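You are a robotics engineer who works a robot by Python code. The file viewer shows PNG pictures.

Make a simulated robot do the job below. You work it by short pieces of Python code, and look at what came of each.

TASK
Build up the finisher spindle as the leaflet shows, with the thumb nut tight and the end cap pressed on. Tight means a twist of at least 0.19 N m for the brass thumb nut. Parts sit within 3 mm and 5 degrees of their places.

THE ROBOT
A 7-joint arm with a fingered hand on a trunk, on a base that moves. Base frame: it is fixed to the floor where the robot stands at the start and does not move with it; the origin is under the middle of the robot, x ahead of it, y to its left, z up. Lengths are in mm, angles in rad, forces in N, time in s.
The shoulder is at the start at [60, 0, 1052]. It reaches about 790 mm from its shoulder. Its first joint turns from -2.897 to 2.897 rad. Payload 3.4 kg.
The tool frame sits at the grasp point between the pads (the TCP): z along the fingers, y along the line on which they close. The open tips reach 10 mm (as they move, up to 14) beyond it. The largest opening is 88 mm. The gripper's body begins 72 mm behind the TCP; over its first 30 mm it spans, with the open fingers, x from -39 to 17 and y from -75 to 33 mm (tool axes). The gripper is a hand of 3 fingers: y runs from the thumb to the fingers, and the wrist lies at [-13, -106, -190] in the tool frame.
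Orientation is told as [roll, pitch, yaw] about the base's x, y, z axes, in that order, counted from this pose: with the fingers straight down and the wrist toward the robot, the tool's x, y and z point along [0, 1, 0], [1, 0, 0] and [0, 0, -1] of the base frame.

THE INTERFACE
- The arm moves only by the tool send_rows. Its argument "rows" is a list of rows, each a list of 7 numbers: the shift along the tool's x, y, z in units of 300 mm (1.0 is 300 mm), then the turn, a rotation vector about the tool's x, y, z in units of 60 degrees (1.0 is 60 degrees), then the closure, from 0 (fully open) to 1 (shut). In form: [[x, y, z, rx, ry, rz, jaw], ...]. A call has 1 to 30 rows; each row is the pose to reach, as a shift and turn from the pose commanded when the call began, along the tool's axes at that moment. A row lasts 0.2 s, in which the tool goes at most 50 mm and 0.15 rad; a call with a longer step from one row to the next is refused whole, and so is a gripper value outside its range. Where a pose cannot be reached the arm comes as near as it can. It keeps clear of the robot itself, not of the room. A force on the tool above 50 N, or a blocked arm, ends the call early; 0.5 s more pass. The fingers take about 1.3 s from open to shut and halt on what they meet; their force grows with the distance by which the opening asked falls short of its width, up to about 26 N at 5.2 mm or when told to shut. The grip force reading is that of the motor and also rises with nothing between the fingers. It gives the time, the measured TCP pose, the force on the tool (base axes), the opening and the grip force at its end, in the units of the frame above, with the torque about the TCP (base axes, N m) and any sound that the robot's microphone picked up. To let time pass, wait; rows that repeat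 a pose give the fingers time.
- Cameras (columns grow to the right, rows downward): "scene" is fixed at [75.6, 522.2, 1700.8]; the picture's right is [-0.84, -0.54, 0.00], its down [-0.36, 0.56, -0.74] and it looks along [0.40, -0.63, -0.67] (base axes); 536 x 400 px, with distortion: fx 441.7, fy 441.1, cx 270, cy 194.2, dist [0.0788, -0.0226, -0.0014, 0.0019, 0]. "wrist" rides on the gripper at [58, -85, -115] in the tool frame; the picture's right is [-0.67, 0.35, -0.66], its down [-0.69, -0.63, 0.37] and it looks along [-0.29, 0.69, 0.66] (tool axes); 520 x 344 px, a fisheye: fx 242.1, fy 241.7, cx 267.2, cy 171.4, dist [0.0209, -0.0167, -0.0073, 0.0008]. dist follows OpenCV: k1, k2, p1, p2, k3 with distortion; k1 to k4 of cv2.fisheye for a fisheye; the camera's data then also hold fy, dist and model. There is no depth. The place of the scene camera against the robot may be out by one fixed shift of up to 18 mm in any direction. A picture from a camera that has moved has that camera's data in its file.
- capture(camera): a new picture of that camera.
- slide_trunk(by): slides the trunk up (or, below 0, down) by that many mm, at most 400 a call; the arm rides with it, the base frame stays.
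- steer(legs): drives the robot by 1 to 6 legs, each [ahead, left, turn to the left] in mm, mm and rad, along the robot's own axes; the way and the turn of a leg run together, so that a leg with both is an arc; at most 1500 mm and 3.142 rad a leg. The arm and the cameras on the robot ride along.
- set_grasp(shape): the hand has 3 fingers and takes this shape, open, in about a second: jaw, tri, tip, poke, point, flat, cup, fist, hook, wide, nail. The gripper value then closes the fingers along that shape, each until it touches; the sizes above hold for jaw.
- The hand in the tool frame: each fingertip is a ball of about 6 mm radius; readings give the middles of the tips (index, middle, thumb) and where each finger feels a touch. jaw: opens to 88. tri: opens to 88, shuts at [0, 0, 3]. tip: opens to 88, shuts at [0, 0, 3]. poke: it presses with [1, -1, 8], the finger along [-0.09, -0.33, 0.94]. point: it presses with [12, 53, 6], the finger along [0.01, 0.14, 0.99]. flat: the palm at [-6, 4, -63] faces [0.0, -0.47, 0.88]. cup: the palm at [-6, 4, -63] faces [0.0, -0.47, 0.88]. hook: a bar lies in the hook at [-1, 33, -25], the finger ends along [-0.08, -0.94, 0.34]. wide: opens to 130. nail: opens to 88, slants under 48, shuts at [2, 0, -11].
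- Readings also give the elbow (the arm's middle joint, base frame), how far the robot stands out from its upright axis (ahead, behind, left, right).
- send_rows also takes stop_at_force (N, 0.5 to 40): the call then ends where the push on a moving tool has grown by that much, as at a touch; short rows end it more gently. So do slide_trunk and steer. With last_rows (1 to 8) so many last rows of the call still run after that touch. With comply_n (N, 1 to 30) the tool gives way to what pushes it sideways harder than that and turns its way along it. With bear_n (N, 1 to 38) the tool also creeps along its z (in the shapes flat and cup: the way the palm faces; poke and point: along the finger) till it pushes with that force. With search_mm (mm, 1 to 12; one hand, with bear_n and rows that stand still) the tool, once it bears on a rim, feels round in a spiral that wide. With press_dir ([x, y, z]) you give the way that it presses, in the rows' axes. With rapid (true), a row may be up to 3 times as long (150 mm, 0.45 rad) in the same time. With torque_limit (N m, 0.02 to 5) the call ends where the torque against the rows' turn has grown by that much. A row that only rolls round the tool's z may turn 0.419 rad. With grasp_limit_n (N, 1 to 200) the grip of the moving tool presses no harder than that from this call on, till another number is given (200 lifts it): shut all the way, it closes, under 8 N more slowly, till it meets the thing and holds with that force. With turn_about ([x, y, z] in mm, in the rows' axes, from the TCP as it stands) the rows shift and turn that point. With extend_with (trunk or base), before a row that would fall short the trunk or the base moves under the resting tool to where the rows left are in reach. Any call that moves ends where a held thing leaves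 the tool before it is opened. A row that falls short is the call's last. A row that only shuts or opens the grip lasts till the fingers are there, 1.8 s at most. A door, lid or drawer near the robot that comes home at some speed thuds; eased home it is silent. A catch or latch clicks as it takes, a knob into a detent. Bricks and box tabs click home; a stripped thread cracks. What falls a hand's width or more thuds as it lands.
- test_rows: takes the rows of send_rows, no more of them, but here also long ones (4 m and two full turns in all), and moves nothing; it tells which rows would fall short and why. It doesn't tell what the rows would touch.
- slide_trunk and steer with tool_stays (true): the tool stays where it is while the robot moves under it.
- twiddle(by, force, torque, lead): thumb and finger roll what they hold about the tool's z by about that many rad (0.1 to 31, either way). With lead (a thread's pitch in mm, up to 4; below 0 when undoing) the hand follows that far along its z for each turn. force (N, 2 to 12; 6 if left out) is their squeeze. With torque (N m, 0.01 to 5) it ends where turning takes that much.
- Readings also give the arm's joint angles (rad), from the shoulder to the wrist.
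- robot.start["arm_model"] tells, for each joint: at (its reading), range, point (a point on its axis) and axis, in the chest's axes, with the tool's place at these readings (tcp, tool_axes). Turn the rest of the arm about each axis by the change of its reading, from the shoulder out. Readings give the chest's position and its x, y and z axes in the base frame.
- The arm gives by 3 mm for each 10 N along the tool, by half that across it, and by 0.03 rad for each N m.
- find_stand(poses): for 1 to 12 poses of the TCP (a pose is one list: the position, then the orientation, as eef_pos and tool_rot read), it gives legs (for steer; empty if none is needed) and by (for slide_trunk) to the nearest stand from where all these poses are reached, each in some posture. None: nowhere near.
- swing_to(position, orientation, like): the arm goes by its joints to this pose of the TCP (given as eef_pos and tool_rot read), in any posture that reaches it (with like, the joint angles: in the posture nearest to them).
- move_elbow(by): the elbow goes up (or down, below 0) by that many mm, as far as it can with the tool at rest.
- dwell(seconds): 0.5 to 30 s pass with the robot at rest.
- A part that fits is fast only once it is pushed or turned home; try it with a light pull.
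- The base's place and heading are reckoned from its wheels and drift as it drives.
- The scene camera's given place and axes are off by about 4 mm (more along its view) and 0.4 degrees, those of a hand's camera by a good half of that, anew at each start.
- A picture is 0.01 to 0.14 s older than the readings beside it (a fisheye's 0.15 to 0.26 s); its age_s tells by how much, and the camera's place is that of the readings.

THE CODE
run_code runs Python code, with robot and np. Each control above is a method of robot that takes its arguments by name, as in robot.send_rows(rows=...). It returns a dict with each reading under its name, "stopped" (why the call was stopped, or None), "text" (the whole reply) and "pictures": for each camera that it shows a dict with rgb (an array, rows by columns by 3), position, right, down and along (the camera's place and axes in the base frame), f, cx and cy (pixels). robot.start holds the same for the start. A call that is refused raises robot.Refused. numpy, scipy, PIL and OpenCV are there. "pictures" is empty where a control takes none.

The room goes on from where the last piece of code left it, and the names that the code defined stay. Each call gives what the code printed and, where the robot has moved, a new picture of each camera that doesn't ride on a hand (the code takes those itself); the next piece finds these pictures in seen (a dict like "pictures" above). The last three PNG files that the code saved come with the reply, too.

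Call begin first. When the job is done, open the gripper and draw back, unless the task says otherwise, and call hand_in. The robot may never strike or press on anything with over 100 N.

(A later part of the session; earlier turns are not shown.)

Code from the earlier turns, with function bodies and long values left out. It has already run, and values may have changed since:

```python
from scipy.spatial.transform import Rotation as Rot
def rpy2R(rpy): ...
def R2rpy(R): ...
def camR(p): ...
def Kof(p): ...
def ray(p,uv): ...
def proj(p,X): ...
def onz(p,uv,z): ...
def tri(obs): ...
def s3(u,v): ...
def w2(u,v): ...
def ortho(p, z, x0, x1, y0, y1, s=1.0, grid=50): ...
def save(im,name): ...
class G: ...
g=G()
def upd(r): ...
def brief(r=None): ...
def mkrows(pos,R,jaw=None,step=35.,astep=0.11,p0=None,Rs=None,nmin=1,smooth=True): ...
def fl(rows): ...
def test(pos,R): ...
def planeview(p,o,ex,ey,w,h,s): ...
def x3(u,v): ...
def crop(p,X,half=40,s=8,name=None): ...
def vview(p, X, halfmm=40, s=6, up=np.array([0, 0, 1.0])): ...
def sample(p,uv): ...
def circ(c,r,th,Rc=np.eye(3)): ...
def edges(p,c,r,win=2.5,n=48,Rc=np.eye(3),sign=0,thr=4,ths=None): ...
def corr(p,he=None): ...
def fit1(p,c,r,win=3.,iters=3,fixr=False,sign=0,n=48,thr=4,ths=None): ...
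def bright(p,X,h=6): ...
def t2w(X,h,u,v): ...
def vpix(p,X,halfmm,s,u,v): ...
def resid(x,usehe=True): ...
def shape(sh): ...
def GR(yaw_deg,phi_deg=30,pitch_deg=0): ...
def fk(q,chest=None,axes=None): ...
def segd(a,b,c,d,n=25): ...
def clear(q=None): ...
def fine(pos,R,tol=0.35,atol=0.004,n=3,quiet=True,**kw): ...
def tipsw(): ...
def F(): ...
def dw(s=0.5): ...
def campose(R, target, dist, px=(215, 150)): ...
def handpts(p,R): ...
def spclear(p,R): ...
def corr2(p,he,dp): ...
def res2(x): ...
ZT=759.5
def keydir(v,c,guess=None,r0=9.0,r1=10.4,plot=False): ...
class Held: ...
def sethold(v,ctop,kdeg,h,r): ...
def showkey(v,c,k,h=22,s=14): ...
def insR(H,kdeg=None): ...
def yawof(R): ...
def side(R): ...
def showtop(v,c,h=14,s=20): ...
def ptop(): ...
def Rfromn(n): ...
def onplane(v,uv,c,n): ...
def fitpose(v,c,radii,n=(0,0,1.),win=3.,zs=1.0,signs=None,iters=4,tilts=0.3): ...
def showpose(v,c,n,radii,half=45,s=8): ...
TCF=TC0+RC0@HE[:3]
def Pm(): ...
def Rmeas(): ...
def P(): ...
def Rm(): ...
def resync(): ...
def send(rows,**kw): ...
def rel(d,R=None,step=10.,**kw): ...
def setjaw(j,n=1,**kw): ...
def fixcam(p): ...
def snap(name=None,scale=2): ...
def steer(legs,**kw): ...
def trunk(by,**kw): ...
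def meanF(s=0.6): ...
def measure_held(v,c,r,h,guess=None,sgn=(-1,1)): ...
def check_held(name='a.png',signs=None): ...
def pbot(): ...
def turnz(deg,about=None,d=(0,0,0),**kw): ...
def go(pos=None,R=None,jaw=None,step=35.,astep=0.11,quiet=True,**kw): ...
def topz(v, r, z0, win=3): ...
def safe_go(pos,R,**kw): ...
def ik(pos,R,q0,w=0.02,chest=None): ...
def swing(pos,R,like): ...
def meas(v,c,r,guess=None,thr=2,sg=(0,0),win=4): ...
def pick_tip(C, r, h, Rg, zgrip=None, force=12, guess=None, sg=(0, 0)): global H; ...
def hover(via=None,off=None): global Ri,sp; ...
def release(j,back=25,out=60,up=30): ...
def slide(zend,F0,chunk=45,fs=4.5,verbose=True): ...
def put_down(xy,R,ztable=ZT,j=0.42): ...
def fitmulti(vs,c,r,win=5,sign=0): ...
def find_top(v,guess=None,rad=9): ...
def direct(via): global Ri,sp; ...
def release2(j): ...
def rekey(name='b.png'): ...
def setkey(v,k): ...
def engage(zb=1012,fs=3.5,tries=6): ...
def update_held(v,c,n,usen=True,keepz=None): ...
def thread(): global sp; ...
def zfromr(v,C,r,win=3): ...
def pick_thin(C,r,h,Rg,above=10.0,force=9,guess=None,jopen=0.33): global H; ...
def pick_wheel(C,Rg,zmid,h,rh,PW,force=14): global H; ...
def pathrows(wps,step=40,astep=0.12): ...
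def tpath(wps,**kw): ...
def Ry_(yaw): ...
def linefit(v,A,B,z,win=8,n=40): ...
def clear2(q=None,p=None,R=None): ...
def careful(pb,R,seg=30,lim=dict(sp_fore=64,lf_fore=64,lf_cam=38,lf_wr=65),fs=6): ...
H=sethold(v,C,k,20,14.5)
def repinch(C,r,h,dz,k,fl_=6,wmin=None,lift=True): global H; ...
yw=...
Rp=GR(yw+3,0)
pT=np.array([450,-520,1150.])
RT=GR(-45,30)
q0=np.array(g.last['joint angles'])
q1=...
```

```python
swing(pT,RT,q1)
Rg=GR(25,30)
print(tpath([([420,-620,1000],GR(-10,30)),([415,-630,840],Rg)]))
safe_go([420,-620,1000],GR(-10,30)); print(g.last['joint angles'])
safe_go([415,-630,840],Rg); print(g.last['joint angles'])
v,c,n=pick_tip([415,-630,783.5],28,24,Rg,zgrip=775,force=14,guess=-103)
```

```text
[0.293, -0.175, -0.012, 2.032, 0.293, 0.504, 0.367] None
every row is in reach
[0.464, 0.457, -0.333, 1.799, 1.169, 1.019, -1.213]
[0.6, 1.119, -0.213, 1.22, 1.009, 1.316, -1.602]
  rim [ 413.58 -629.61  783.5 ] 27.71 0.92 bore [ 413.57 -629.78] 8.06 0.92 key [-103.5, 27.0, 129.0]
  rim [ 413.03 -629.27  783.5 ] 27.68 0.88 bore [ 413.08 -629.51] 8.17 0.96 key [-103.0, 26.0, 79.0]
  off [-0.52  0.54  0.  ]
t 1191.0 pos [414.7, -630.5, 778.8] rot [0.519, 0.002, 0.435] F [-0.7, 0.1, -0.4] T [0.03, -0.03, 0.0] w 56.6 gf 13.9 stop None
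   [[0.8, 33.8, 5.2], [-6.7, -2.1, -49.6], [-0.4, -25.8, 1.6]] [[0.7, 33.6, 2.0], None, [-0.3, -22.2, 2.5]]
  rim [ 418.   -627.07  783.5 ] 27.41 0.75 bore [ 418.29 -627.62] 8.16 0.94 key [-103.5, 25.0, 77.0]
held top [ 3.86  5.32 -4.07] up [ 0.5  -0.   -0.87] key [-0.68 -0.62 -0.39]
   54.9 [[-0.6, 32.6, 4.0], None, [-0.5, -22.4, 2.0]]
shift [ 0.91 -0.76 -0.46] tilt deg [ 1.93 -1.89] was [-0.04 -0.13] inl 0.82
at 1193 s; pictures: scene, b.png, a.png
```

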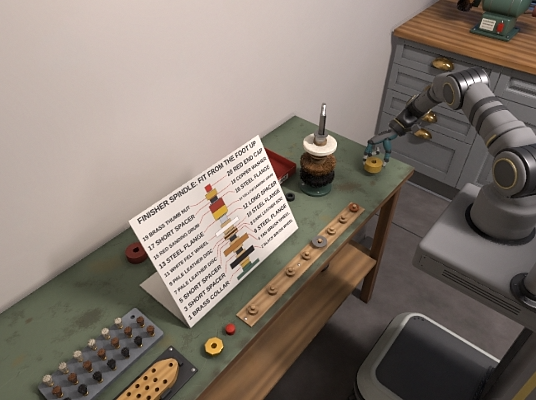

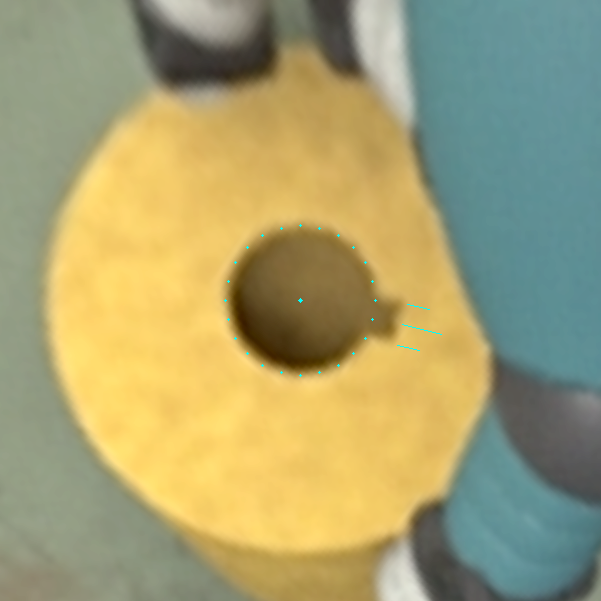

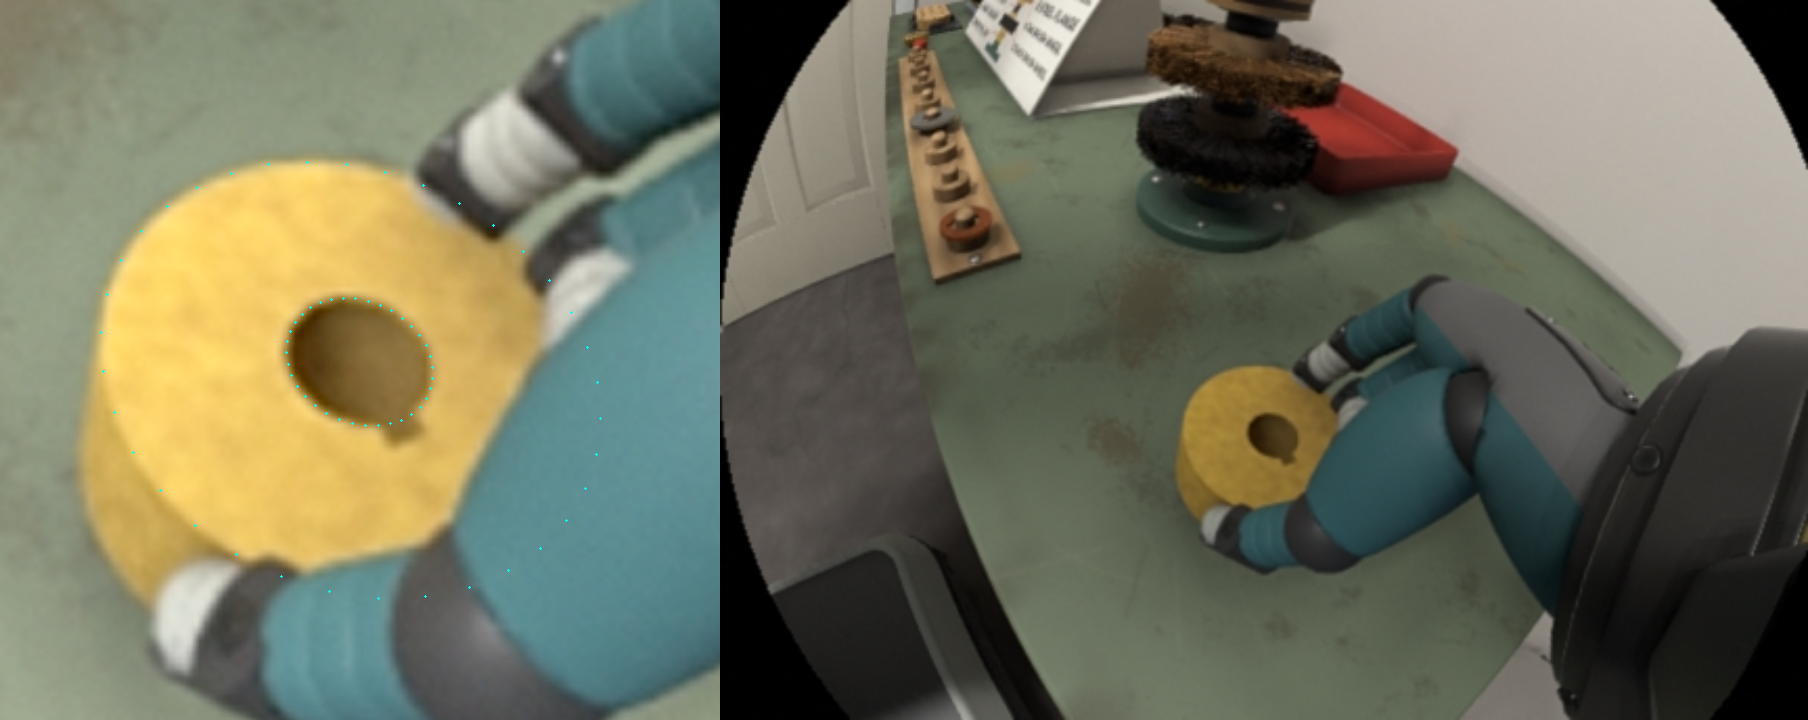

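```python
print(tpath([([430,-620,1110],GR(-10,30)),([500,-520,1110],insR(H))]))
safe_go([420,-625,900],Rg,step=20); dw(); v,c,n=check_held(None)
safe_go([430,-620,1110],GR(-10,30),step=25); print(g.last['joint angles'])
v,c,n=hover([500,-520,1110]); print(g.last['width'],g.last.get('touch'))
save(g.im1,'b.png'); v,c,n=check_held('a.png')
```

```text
every row is in reach
shift [ 1.33 -0.59 -0.6 ] tilt deg [-0.17 -2.07] was [-0.09 -0.21] inl 0.8
[0.422, 0.305, -0.368, 1.628, 0.988, 1.157, -0.895]
insert yaw -57.4
shift [-0.07 -1.93  0.19] tilt deg [-0.54 -2.34] was [ 0.01 -0.01] inl 0.81
spindle [ 539.66 -461.71 1061.7 ] 0.92 score 1.21
[-0.099, 0.005, -0.15, 2.051, -0.586, 0.356, 1.511]
51.1 [[-0.4, 33.7, 3.8], None, [1.5, -21.0, 2.1]]
shift [ 0.07 -2.07 -0.12] tilt deg [-0.99 -2.37] was [ 0.01 -0.01] inl 0.81
at 1202 s; pictures: scene, b.png, a.png
```

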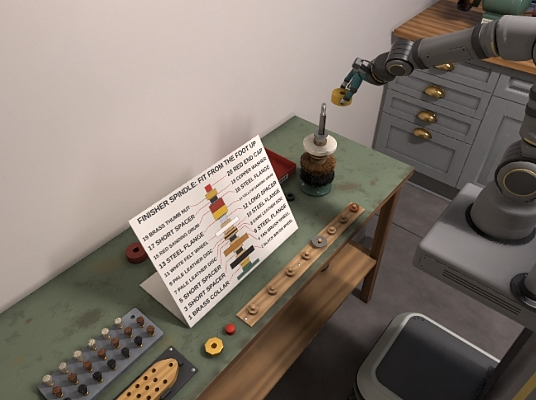

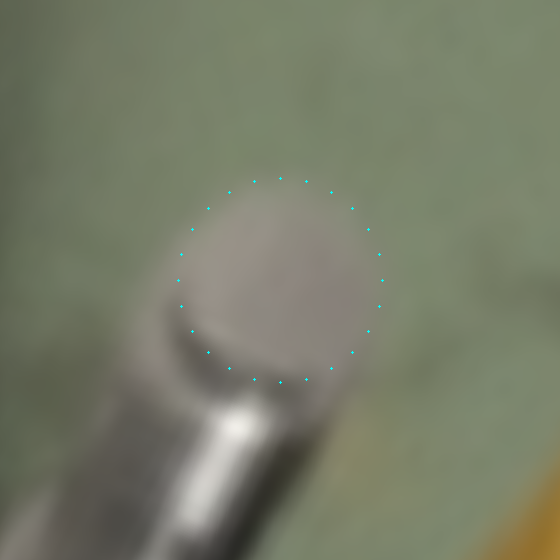

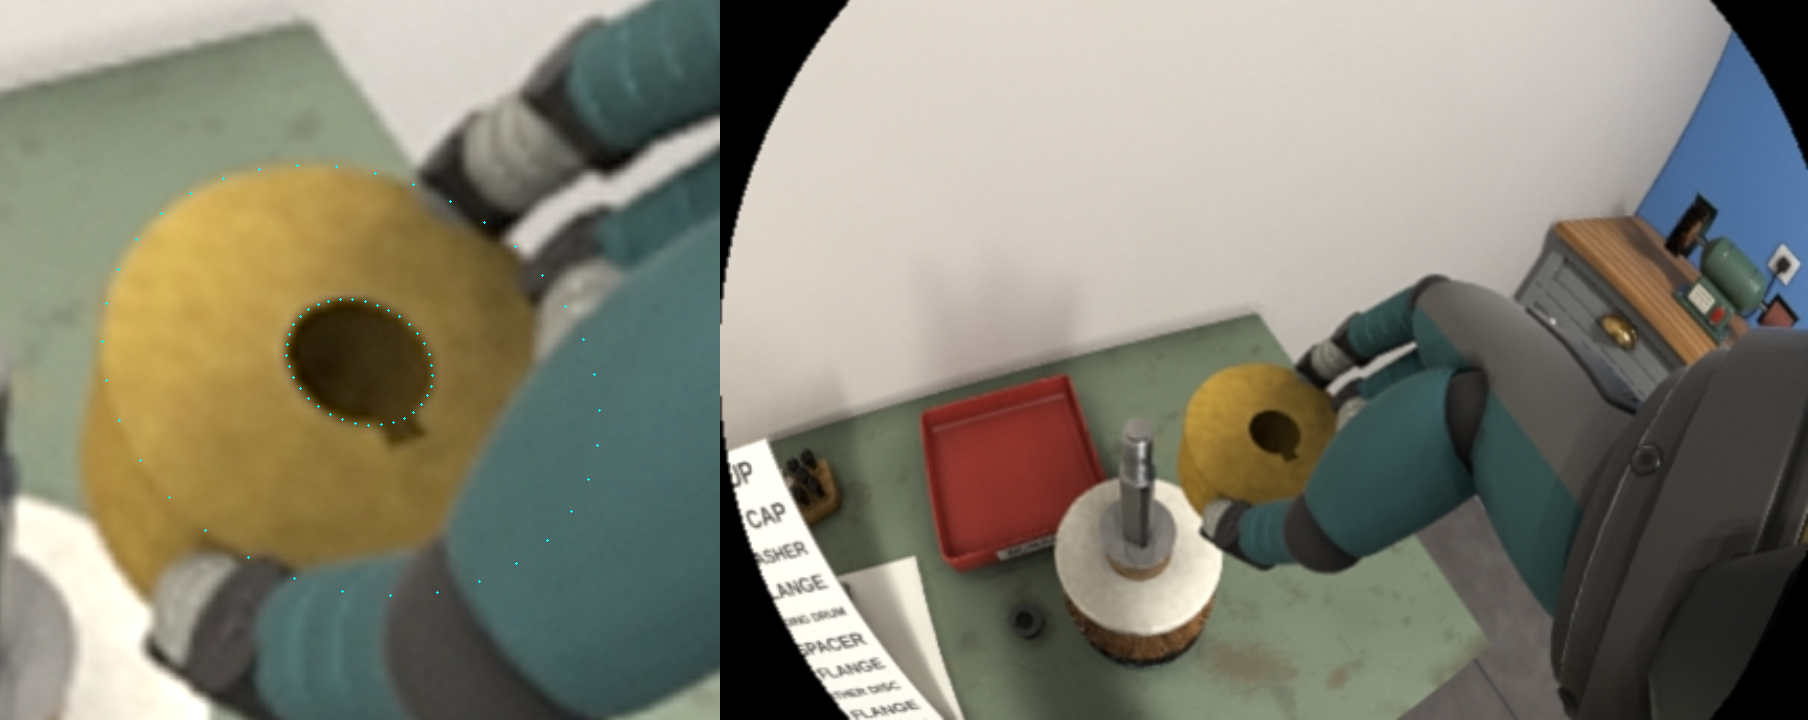

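```python
n2=n*0.6+np.array([0,0,0.4]); n2/=np.linalg.norm(n2)
update_held(v,c,n2,True,keepz=True); kd=keydir(v,c,174); print(kd); setkey(v,kd[0]); Ri=insR(H)
sp=np.array([539.3,-461.6])
print(tpath([(np.r_[sp,1090]-Ri@H.top,Ri),(np.r_[sp,980]-Ri@H.top,Ri)]))
ok=thread(); print(g.last['joint angles'],g.last['width'])
```

```text
(np.float64(172.5), np.int64(25), 63)
every row is in reach
on thread: part moved [ 0.16  0.11 -0.01] inl 0.8 spindle-part [-0.16 -0.44] 0.98 key [176.0, 26.0, 74.0]
[-0.188, 0.192, -0.162, 1.944, -0.771, 0.328, 1.738] 51.3
at 1207 s; pictures: scene, a.png
```

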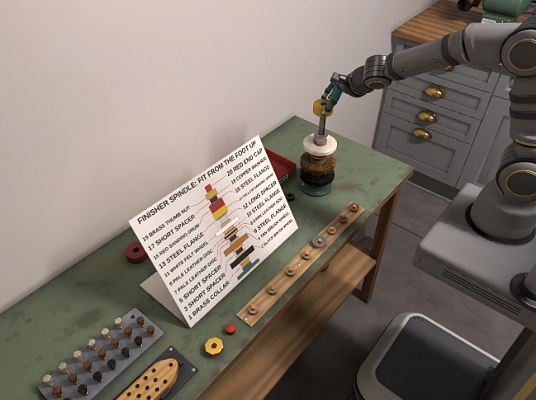

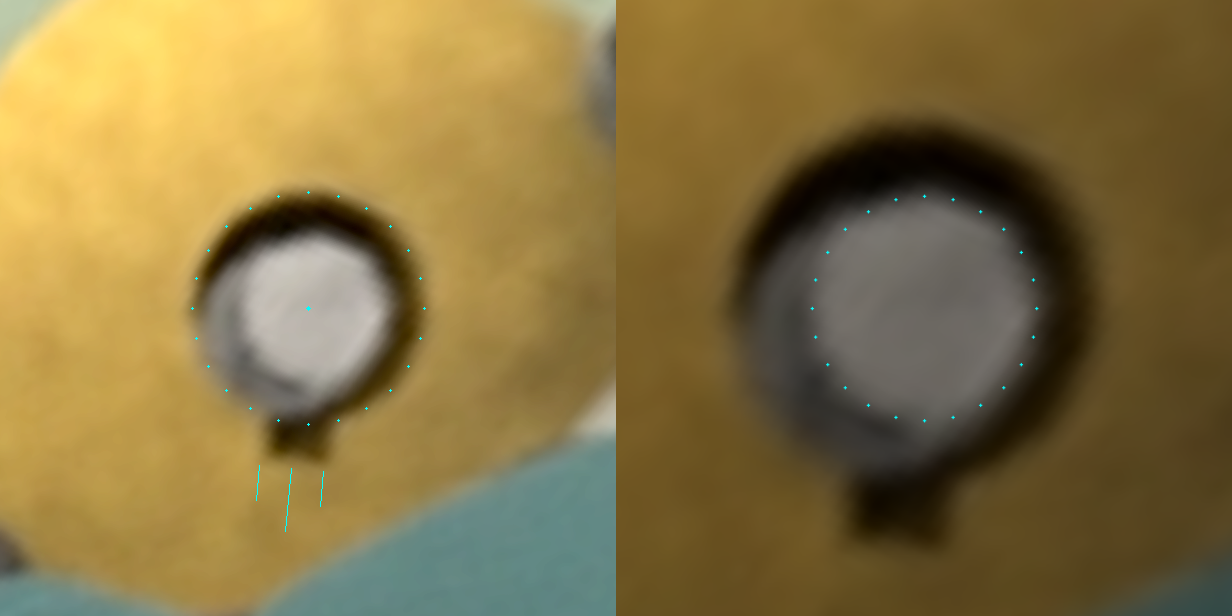

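```python
turnz(-1.5,ptop())
ok=engage(zb=1008)
print(g.last['width'],g.last.get('touch'))
if ok: print(slide(981,np.array([0,0,-0.5])), ptop())
print(g.last['joint angles'],g.last['width'],g.last.get('touch')); v=snap('c.png')
```

```text
engage [-1.6  1.4  1.2] [ 539.62 -461.87 1008.  ]
52.1 [[-0.3, 34.6, 3.9], None, [1.1, -21.0, 1.9]]
 z 995.1 F [-0.6  0.2  0.2] w 52.0 
  [stop] [534.4, -456.8, 981.9] [0.0, 0.2, 1.6] stopped in row 8: the force on the tool changed by as much as was asked; th
 z 987.4 F [0.3 0.5 2.8] w 52.4 stop
stop [ 539.59 -461.88  987.44]
[-0.48, 0.377, -0.482, 2.014, -1.269, 0.15, 2.377] 52.4 [[1.3, 34.5, 4.9], None, [1.4, -20.3, 1.6]]
at 1220 s; pictures: scene, b.png, c.png
```

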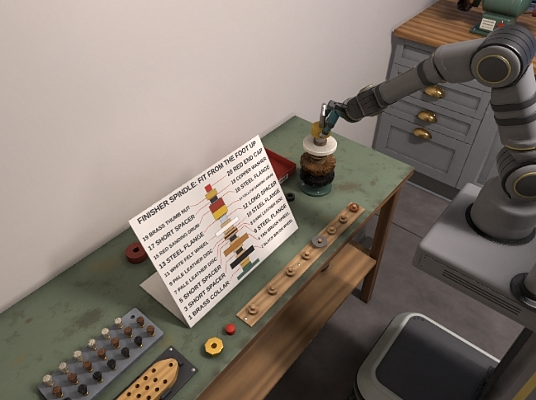

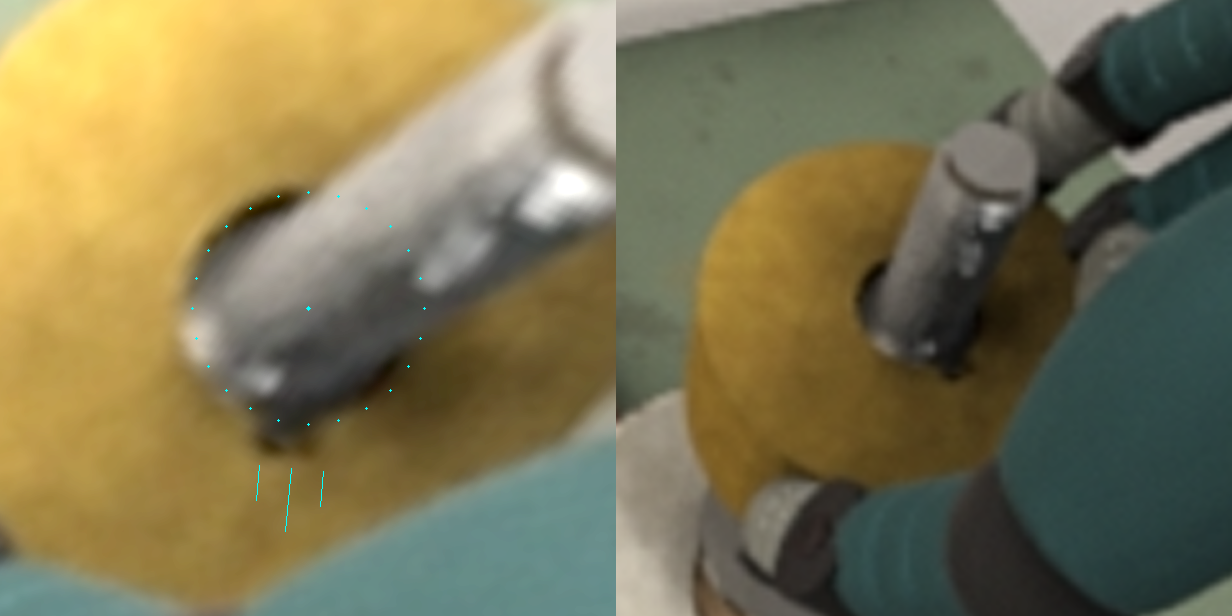

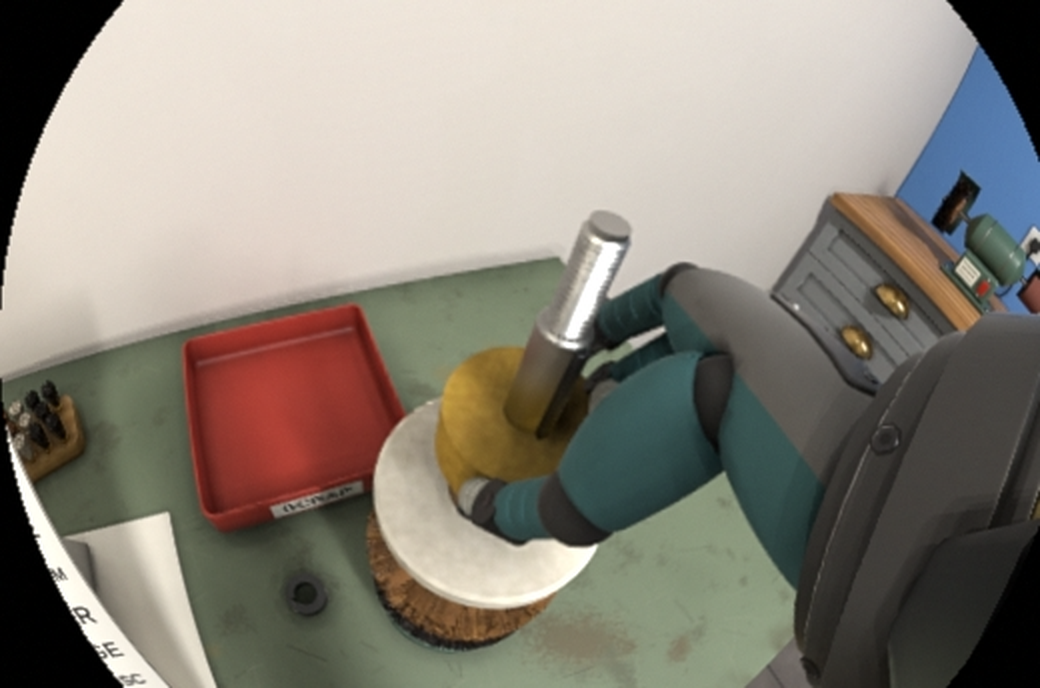

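```python
v=release2(0.08); dw()
SP=np.array([539.4,-461.7])
print(topz(v,28,986.5))
v=snap('a.png'); print(P(),clear2(),g.last['joint angles'])
```

```text
open 80.9 None
(array([ 539.44, -461.69,  988.88]), np.float64(0.8656716417910447))
[ 428.09 -388.78 1006.27] ({'sp_fore': 295, 'sp_wr': 184, 'sp_cam': 229, 'lf_fore': 380, 'lf_wr': 277, 'lf_cam': 275}, array([  49., -406., 1363.]), array([ 285., -353., 1165.])) [-0.66, -0.061, -0.363, 2.423, -1.424, 0.469, 2.595]
at 1226 s; pictures: scene, c.png, a.png
```

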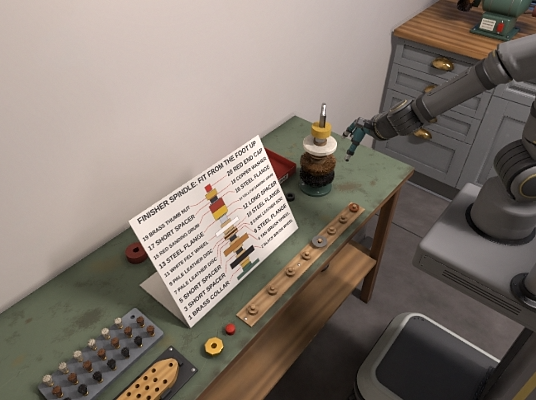

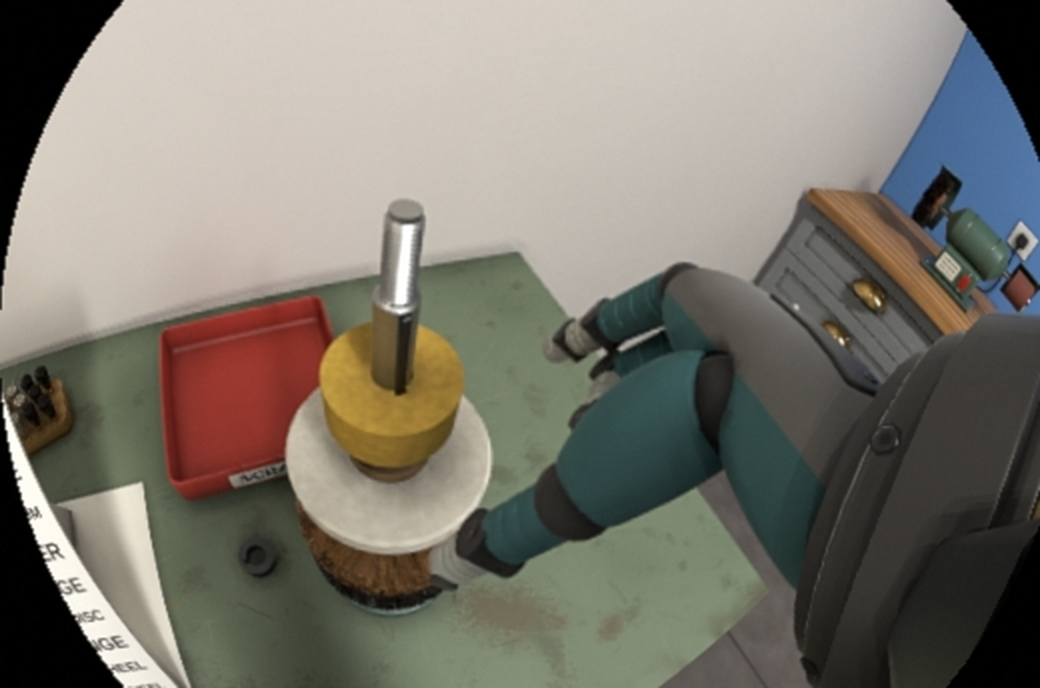

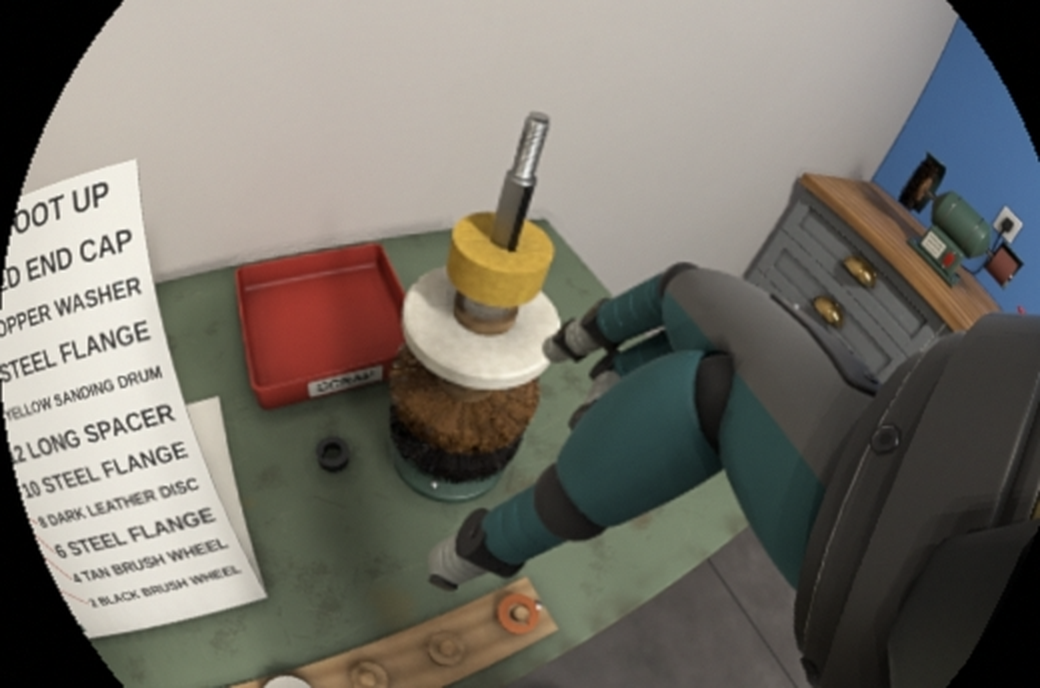

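```python
pT=np.array([450,-420,1150.]); RT=GR(-45,25)
safe_go(pT,RT); print(g.last['joint angles'])
steer([[0,380,0],[0,380,0]]); dw(); print(P(),g.last['stands out'])
v=snap('a.png')
```

```text
[-0.778, -0.291, -0.599, 2.058, -0.632, 0.674, 1.349]
base [35.7, 358.8, -0.081] None
[ 513.7  343.1 1151.2] [528.0, 270.0, 267.0, 270.0]
at 1233 s; pictures: scene, a.png
```

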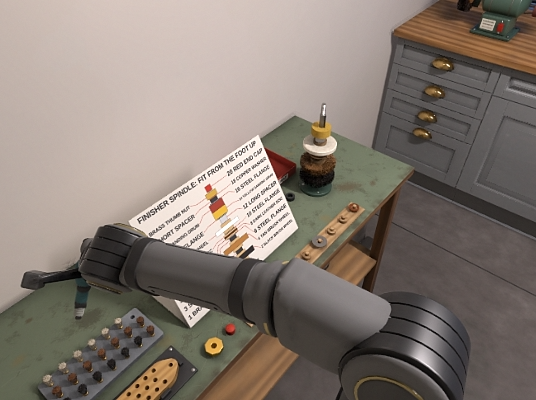

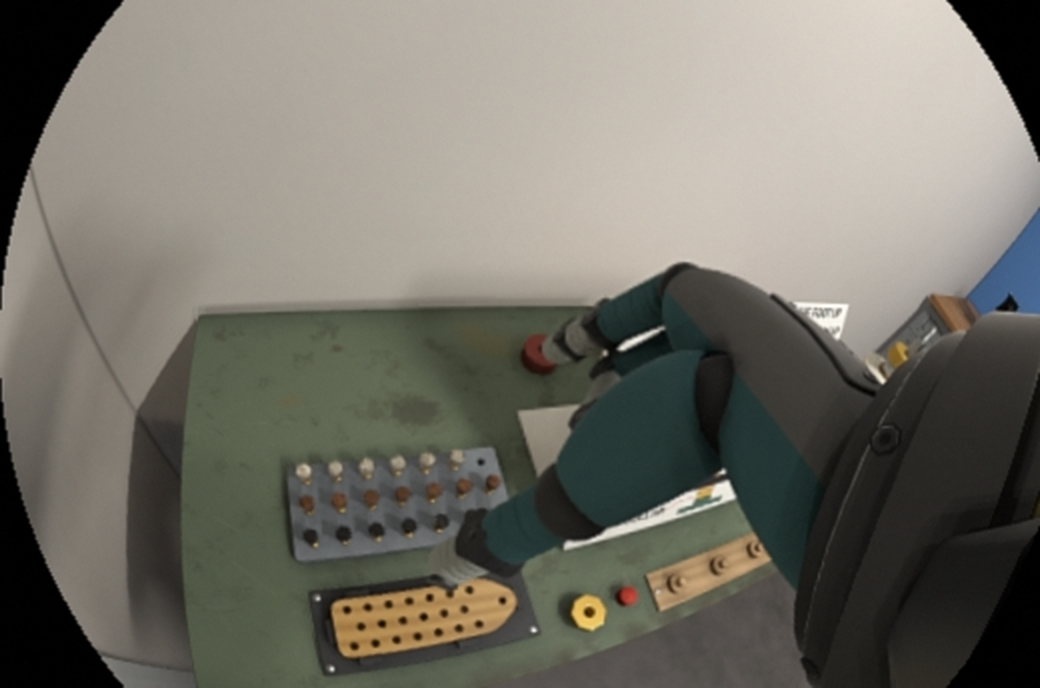

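```python
print(onz(v,w2(540,677),ZT),onz(v,w2(730,632),ZT), onz(v,w2(300,313),ZT),onz(v,w2(560,307),ZT))
RT=GR(-90,20); pT=[620,270,1110]
print(test(pT,RT)); safe_go(pT,RT); dw(); print(g.last['joint angles']); v=snap('a.png')
save(ortho(v,ZT,350,950,-50,450,1.6),'b.png')
```

```text
[399.94 241.21 759.5 ] [337.23 -12.21 759.5 ] [927.27 398.21 759.5 ] [892.82  -7.64 759.5 ]
every row is in reach
fingertips at the last pose, as now bent (base frame): [[621.0, 224.0, 1106.0], [599.0, 274.0, 1144.0], [620.0, 318.0, 1107.0]]
[-0.565, 0.503, -0.616, 1.37, -0.414, 1.047, 1.822]
at 1236 s; pictures: scene, a.png, b.png
```

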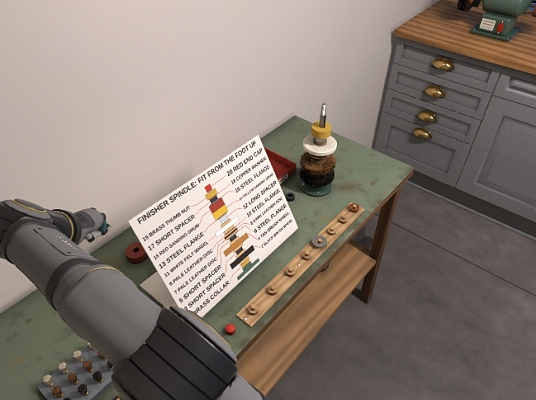

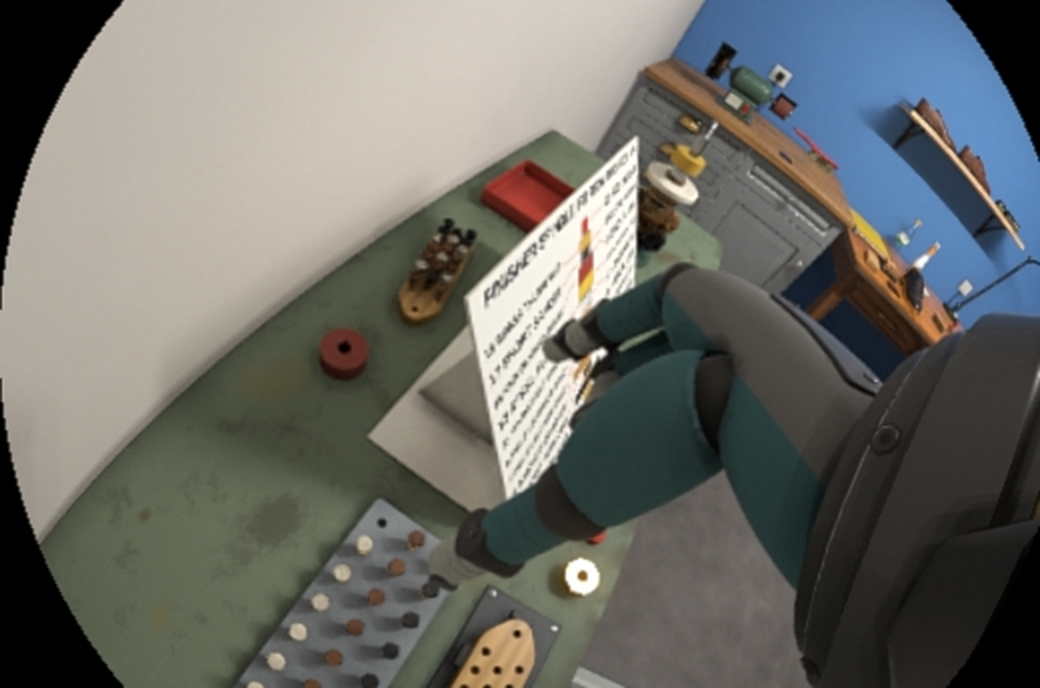

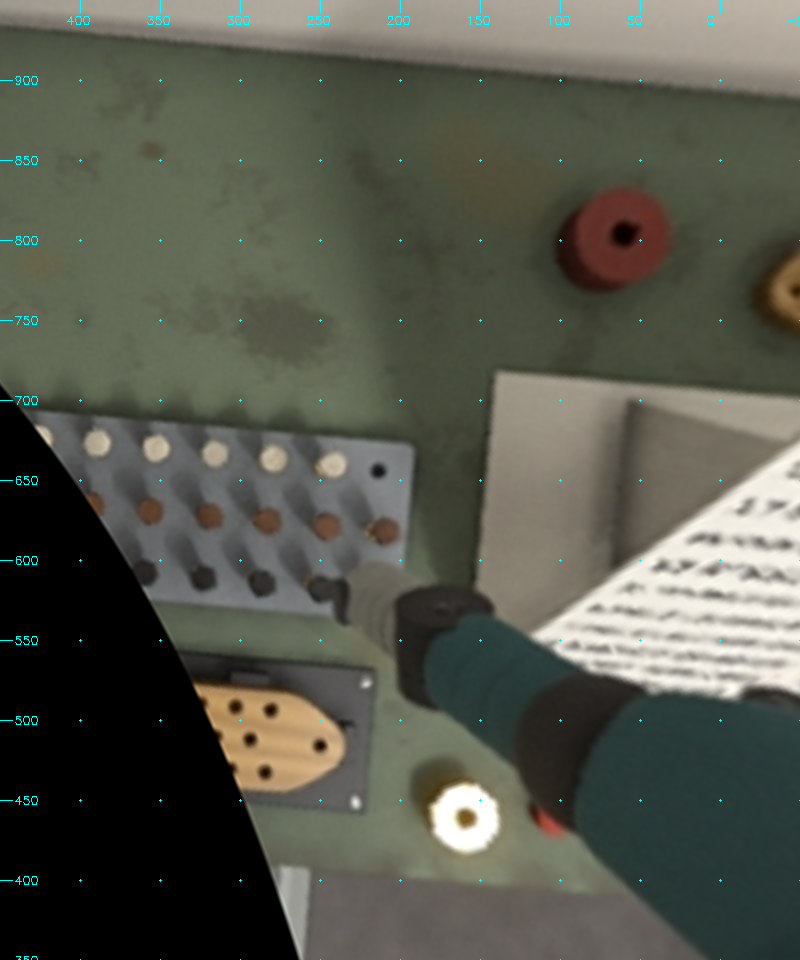

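```python
C=onz(v,w2(345,346),783.5); print(C, onz(v,w2(465,296),1026))
steer([[100,0,0]]); dw(); print(P(),g.last['joint angles'],g.last['chest position'])
RT=GR(-95,20); pT=[760,230,1000]
print(test(pT,RT))
LB2=np.array([540,148,760.]); LT2=np.array([688,130,1026.])
def clearL(q=None):
    q=g.last['joint angles'] if q is None else q
    pts,Rr=fk(q); cam=pts[-1]+Rr@TCF; hb=pts[-1]+Rr@np.array([-10,-30,-85]); LR=LT2+[-42,-415,0]
    f=lambda a,b:round(min(segd(a,b,LB2,LT2),segd(a,b,LT2,LR)))
    return dict(fore=f(pts[3],pts[5]),wr=f(pts[5],hb),wall=round(905+(cam[1]-100)*0.09-cam[0])),pts[3].round(),pts[5].round()
for yw,ph in [(-95,20),(-100,20),(-105,15),(-100,10),(-90,10)]:
    q,e=ik(np.array([797,72,778.]),GR(yw,ph),g.last['joint angles']); print(yw,ph,q,round(e,1),clearL(q))
```

```text
[795.75  72.87 783.5 ] [ 676.93  145.8  1026.  ]
base [129.0, 350.1, -0.079] None
[ 721.6  262.9 1108.8] [-0.564, 0.504, -0.614, 1.367, -0.412, 1.049, 1.82] [133.0, 350.7, 1103.0]
every row is in reach
fingertips at the last pose, as now bent (base frame): [[756.0, 183.0, 998.0], [739.0, 234.0, 1036.0], [764.0, 276.0, 999.0]]
-95 20 [ 0.13  1.72 -0.59  0.26 -0.11  0.83  1.82] 2.8 ({'fore': 69, 'wr': 86, 'wall': 92}, array([ 437.,  274., 1036.]), array([725., 185., 952.]))
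-100 20 [ 0.13  1.72 -0.59  0.25 -0.14  0.88  1.91] 7.2 ({'fore': 75, 'wr': 91, 'wall': 92}, array([ 438.,  276., 1035.]), array([727., 191., 952.]))
-105 15 [ 0.12  1.71 -0.58  0.24 -0.13  0.96  1.92] 18.8 ({'fore': 78, 'wr': 93, 'wall': 92}, array([ 439.,  277., 1038.]), array([730., 195., 959.]))
-100 10 [ 0.13  1.71 -0.58  0.24 -0.11  0.96  1.78] 21.6 ({'fore': 74, 'wr': 88, 'wall': 93}, array([ 439.,  275., 1040.]), array([730., 190., 964.]))
-90 10 [ 0.14  1.71 -0.58  0.24 -0.08  0.89  1.61] 13.4 ({'fore': 66, 'wr': 82, 'wall': 95}, array([ 437.,  271., 1039.]), array([727., 182., 963.]))
at 1238 s; pictures: scene
```

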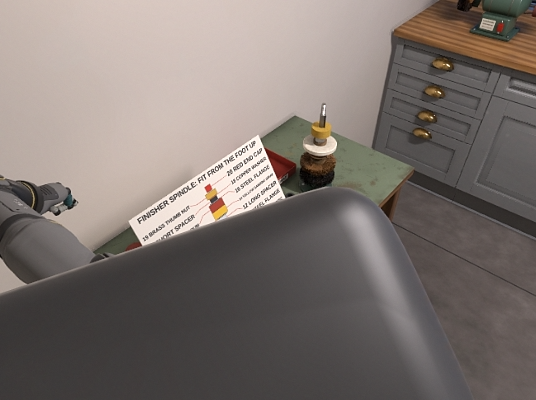

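```python
LT2=np.array([682,140,1026.])
for dz in (-80,-130,-180):
  for yw,ph in [(-95,20),(-100,20),(-100,12)]:
    # same as raising the target by -dz
    q,e=ik(np.array([796,73,778.-dz]),GR(yw,ph),[-0.1,1.2,-0.6,0.7,-0.2,0.9,1.8])
    pts,Rr=fk(q); pts=pts+[0,0,dz]; cam=pts[-1]+Rr@TCF; hb=pts[-1]+Rr@np.array([-10,-30,-85]); LR=LT2+[-42,-415,0]
    f=lambda a,b:round(min(segd(a,b,LB2,LT2),segd(a,b,LT2,LR)))
    print(dz,yw,ph,q,round(e,1),f(pts[3],pts[5]),f(pts[5],hb),cam.round(),pts[3].round())
```

```text
-80 -95 20 [ 0.02  1.4  -0.59  0.65 -0.09  0.77  1.73] 0.0 69 88 [822. 158. 909.] [ 452.  302. 1039.]
-80 -100 20 [ 0.05  1.48 -0.59  0.48 -0.1   0.91  1.81] 0.0 75 98 [829. 155. 909.] [ 451.  293. 1019.]
-80 -100 12 [ 0.12  1.57 -0.59  0.24 -0.07  1.1   1.7 ] 9.9 71 99 [830. 157. 907.] [445. 275. 994.]
-130 -95 20 [-0.    1.28 -0.59  0.72 -0.08  0.81  1.67] 0.0 71 88 [822. 158. 909.] [ 449.  307. 1021.]
-130 -100 20 [ 0.02  1.34 -0.59  0.58 -0.09  0.94  1.75] 0.0 77 98 [829. 155. 909.] [ 451.  300. 1004.]
-130 -100 12 [ 0.12  1.48 -0.59  0.24 -0.06  1.17  1.64] 8.0 72 101 [833. 157. 906.] [447. 275. 967.]
-180 -95 20 [-0.    1.19 -0.59  0.71 -0.07  0.89  1.61] 0.0 71 88 [822. 158. 909.] [444. 307. 993.]
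-180 -100 20 [ 0.03  1.26 -0.6   0.57 -0.08  1.01  1.69] 0.0 77 98 [829. 155. 909.] [447. 300. 976.]
-180 -100 12 [ 0.12  1.4  -0.59  0.24 -0.05  1.24  1.59] 8.3 74 102 [832. 157. 905.] [446. 275. 939.]
at 1238 s; pictures: none, as the robot has not moved
```

```python
Rg=GR(-100,20)
safe_go([730,280,1110],Rg)
trunk(-100); dw(); print(P(),clearL())
def carefulL(pb,R,seg=30,fs=5,lim=66):
    pa=P(); Ra=Rm(); pb=np.array(pb,float); rv=Rot.from_matrix(Ra.T@R).as_rotvec(); n=max(1,int(np.ceil(np.linalg.norm(pb-pa)/seg)),int(np.ceil(np.linalg.norm(rv)/0.15)))
    t=test(pb,R); assert t.startswith('every'),t
    for k in range(1,n+1):
        r=go(pa+(pb-pa)*k/n,Ra@Rot.from_rotvec(rv*k/n).as_matrix(),step=10,astep=0.05,stop_at_force=fs); d,el,wr=clearL()
        if r['stopped']: raise RuntimeError('stopped %s'%F())
        if d['fore']<lim or d['wr']<lim or d['wall']<45: raise RuntimeError('too near %s %s'%(d,el))
    print(P().round(),d,el)
carefulL([790,220,900],Rg); carefulL([790,130,840],Rg); dw(); v=snap('a.png')
C,k=meas(v,np.array([795.7,73,783.5]),28,None); save(showkey(v,C,k,33,9),'b.png')
```

```text
trunk [-475.0, 115.0] None
[ 729.   280.7 1010.2] ({'fore': 303, 'wr': 188, 'wall': 166}, array([ 361.,  413., 1195.]), array([ 673.,  399., 1184.]))
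[790. 220. 900.] {'fore': 209, 'wr': 148, 'wall': 98} [ 429.  384. 1116.]
[790. 130. 840.] {'fore': 119, 'wr': 109, 'wall': 91} [ 444.  342. 1083.]
  rim [795.36  76.41 783.5 ] 28.01 0.98 bore [795.39  76.41] 7.98 0.92 key [-66.0, 24.0, 54.0]
at 1256 s; pictures: scene, a.png, b.png
```

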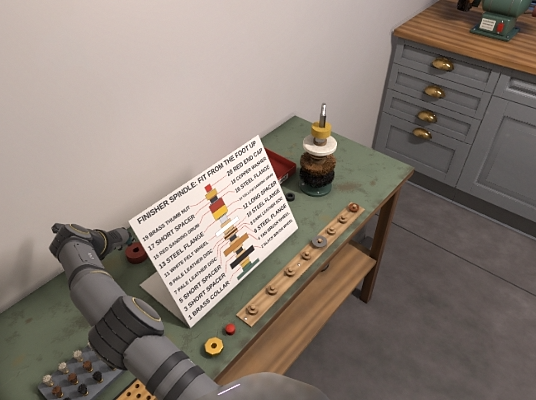

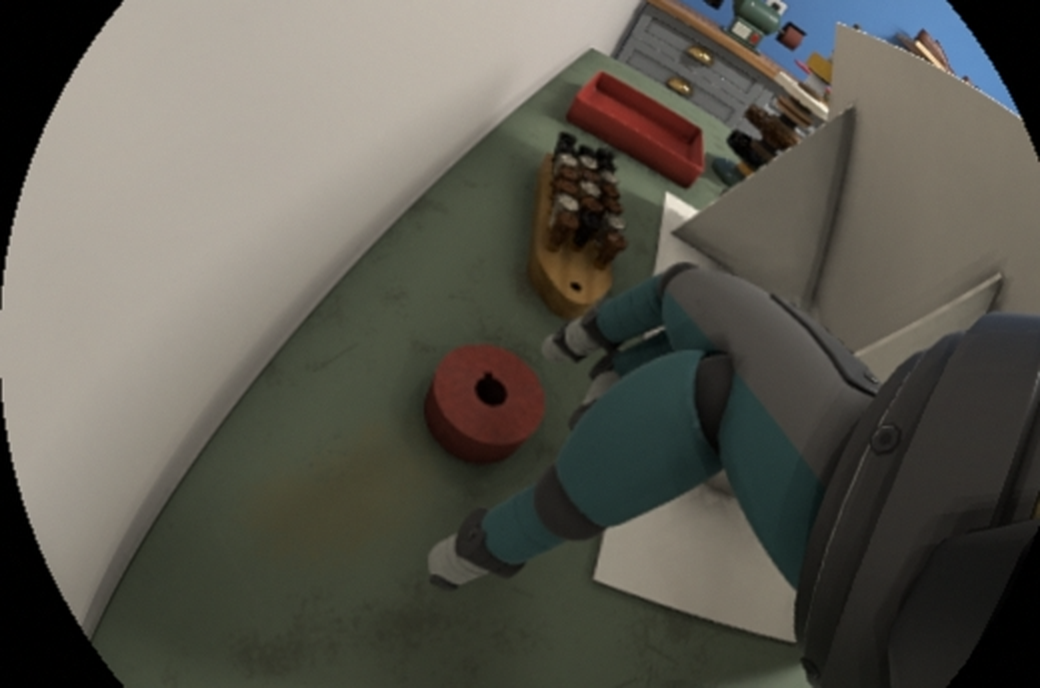

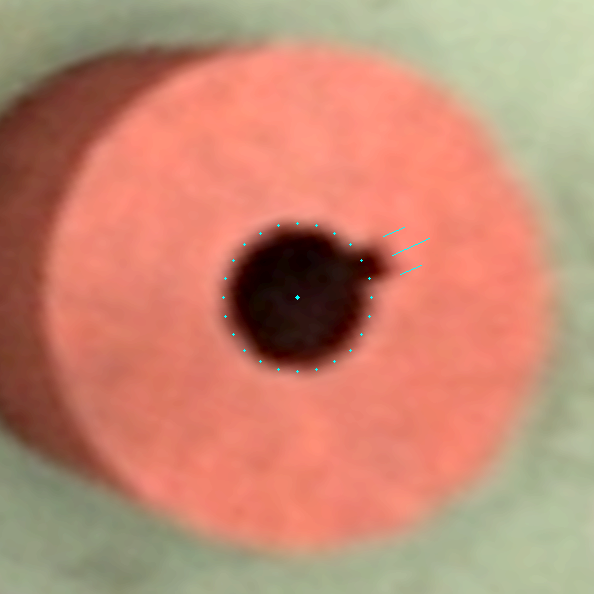

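```python
carefulL([788,80,812],Rg,seg=20)
v,c,n=pick_tip(C,28,24,Rg,zgrip=774,force=14,guess=-66); print(clearL())
```

```text
[788.  80. 812.] {'fore': 77, 'wr': 86, 'wall': 87} [ 449.  309. 1054.]
  rim [795.97  76.42 783.5 ] 27.78 0.81 bore [795.92  76.43] 8.09 0.94 key [-65.0, 24.0, 69.0]
  rim [795.98  76.59 783.5 ] 27.78 0.83 bore [796.03  76.47] 8.02 0.94 key [-64.5, 25.0, 56.0]
  off [0.08 0.37 0.  ]
t 1267.6 pos [794.7, 74.7, 778.5] rot [0.354, 0.001, -1.741] F [0.0, -0.9, 0.5] T [-0.01, -0.01, -0.02] w 49.8 gf 14.1 stop None
   [[0.4, 28.7, 3.0], [-7.1, -3.1, -48.3], [0.2, -33.9, 2.3]] [[0.5, 26.4, 2.6], None, [0.5, -30.2, 2.8]]
  rim [796.38  78.65 783.5 ] 27.84 0.81 bore [796.52  78.48] 8.1 0.96 key [-64.0, 24.0, 59.0]
held top [ 3.3  -2.45 -5.4 ] up [ 0.34  0.   -0.94] key [0.55 0.81 0.2 ]
   49.8 [[0.7, 26.1, 3.3], None, [0.2, -30.6, 2.9]]
shift [-0.15 -0.39 -0.83] tilt deg [-0.2  -0.28] was [-0.06  0.02] inl 0.89
({'fore': 77, 'wr': 93, 'wall': 82}, array([ 451.,  302., 1036.]), array([738., 195., 971.]))
at 1270 s; pictures: scene, b.png, a.png
```

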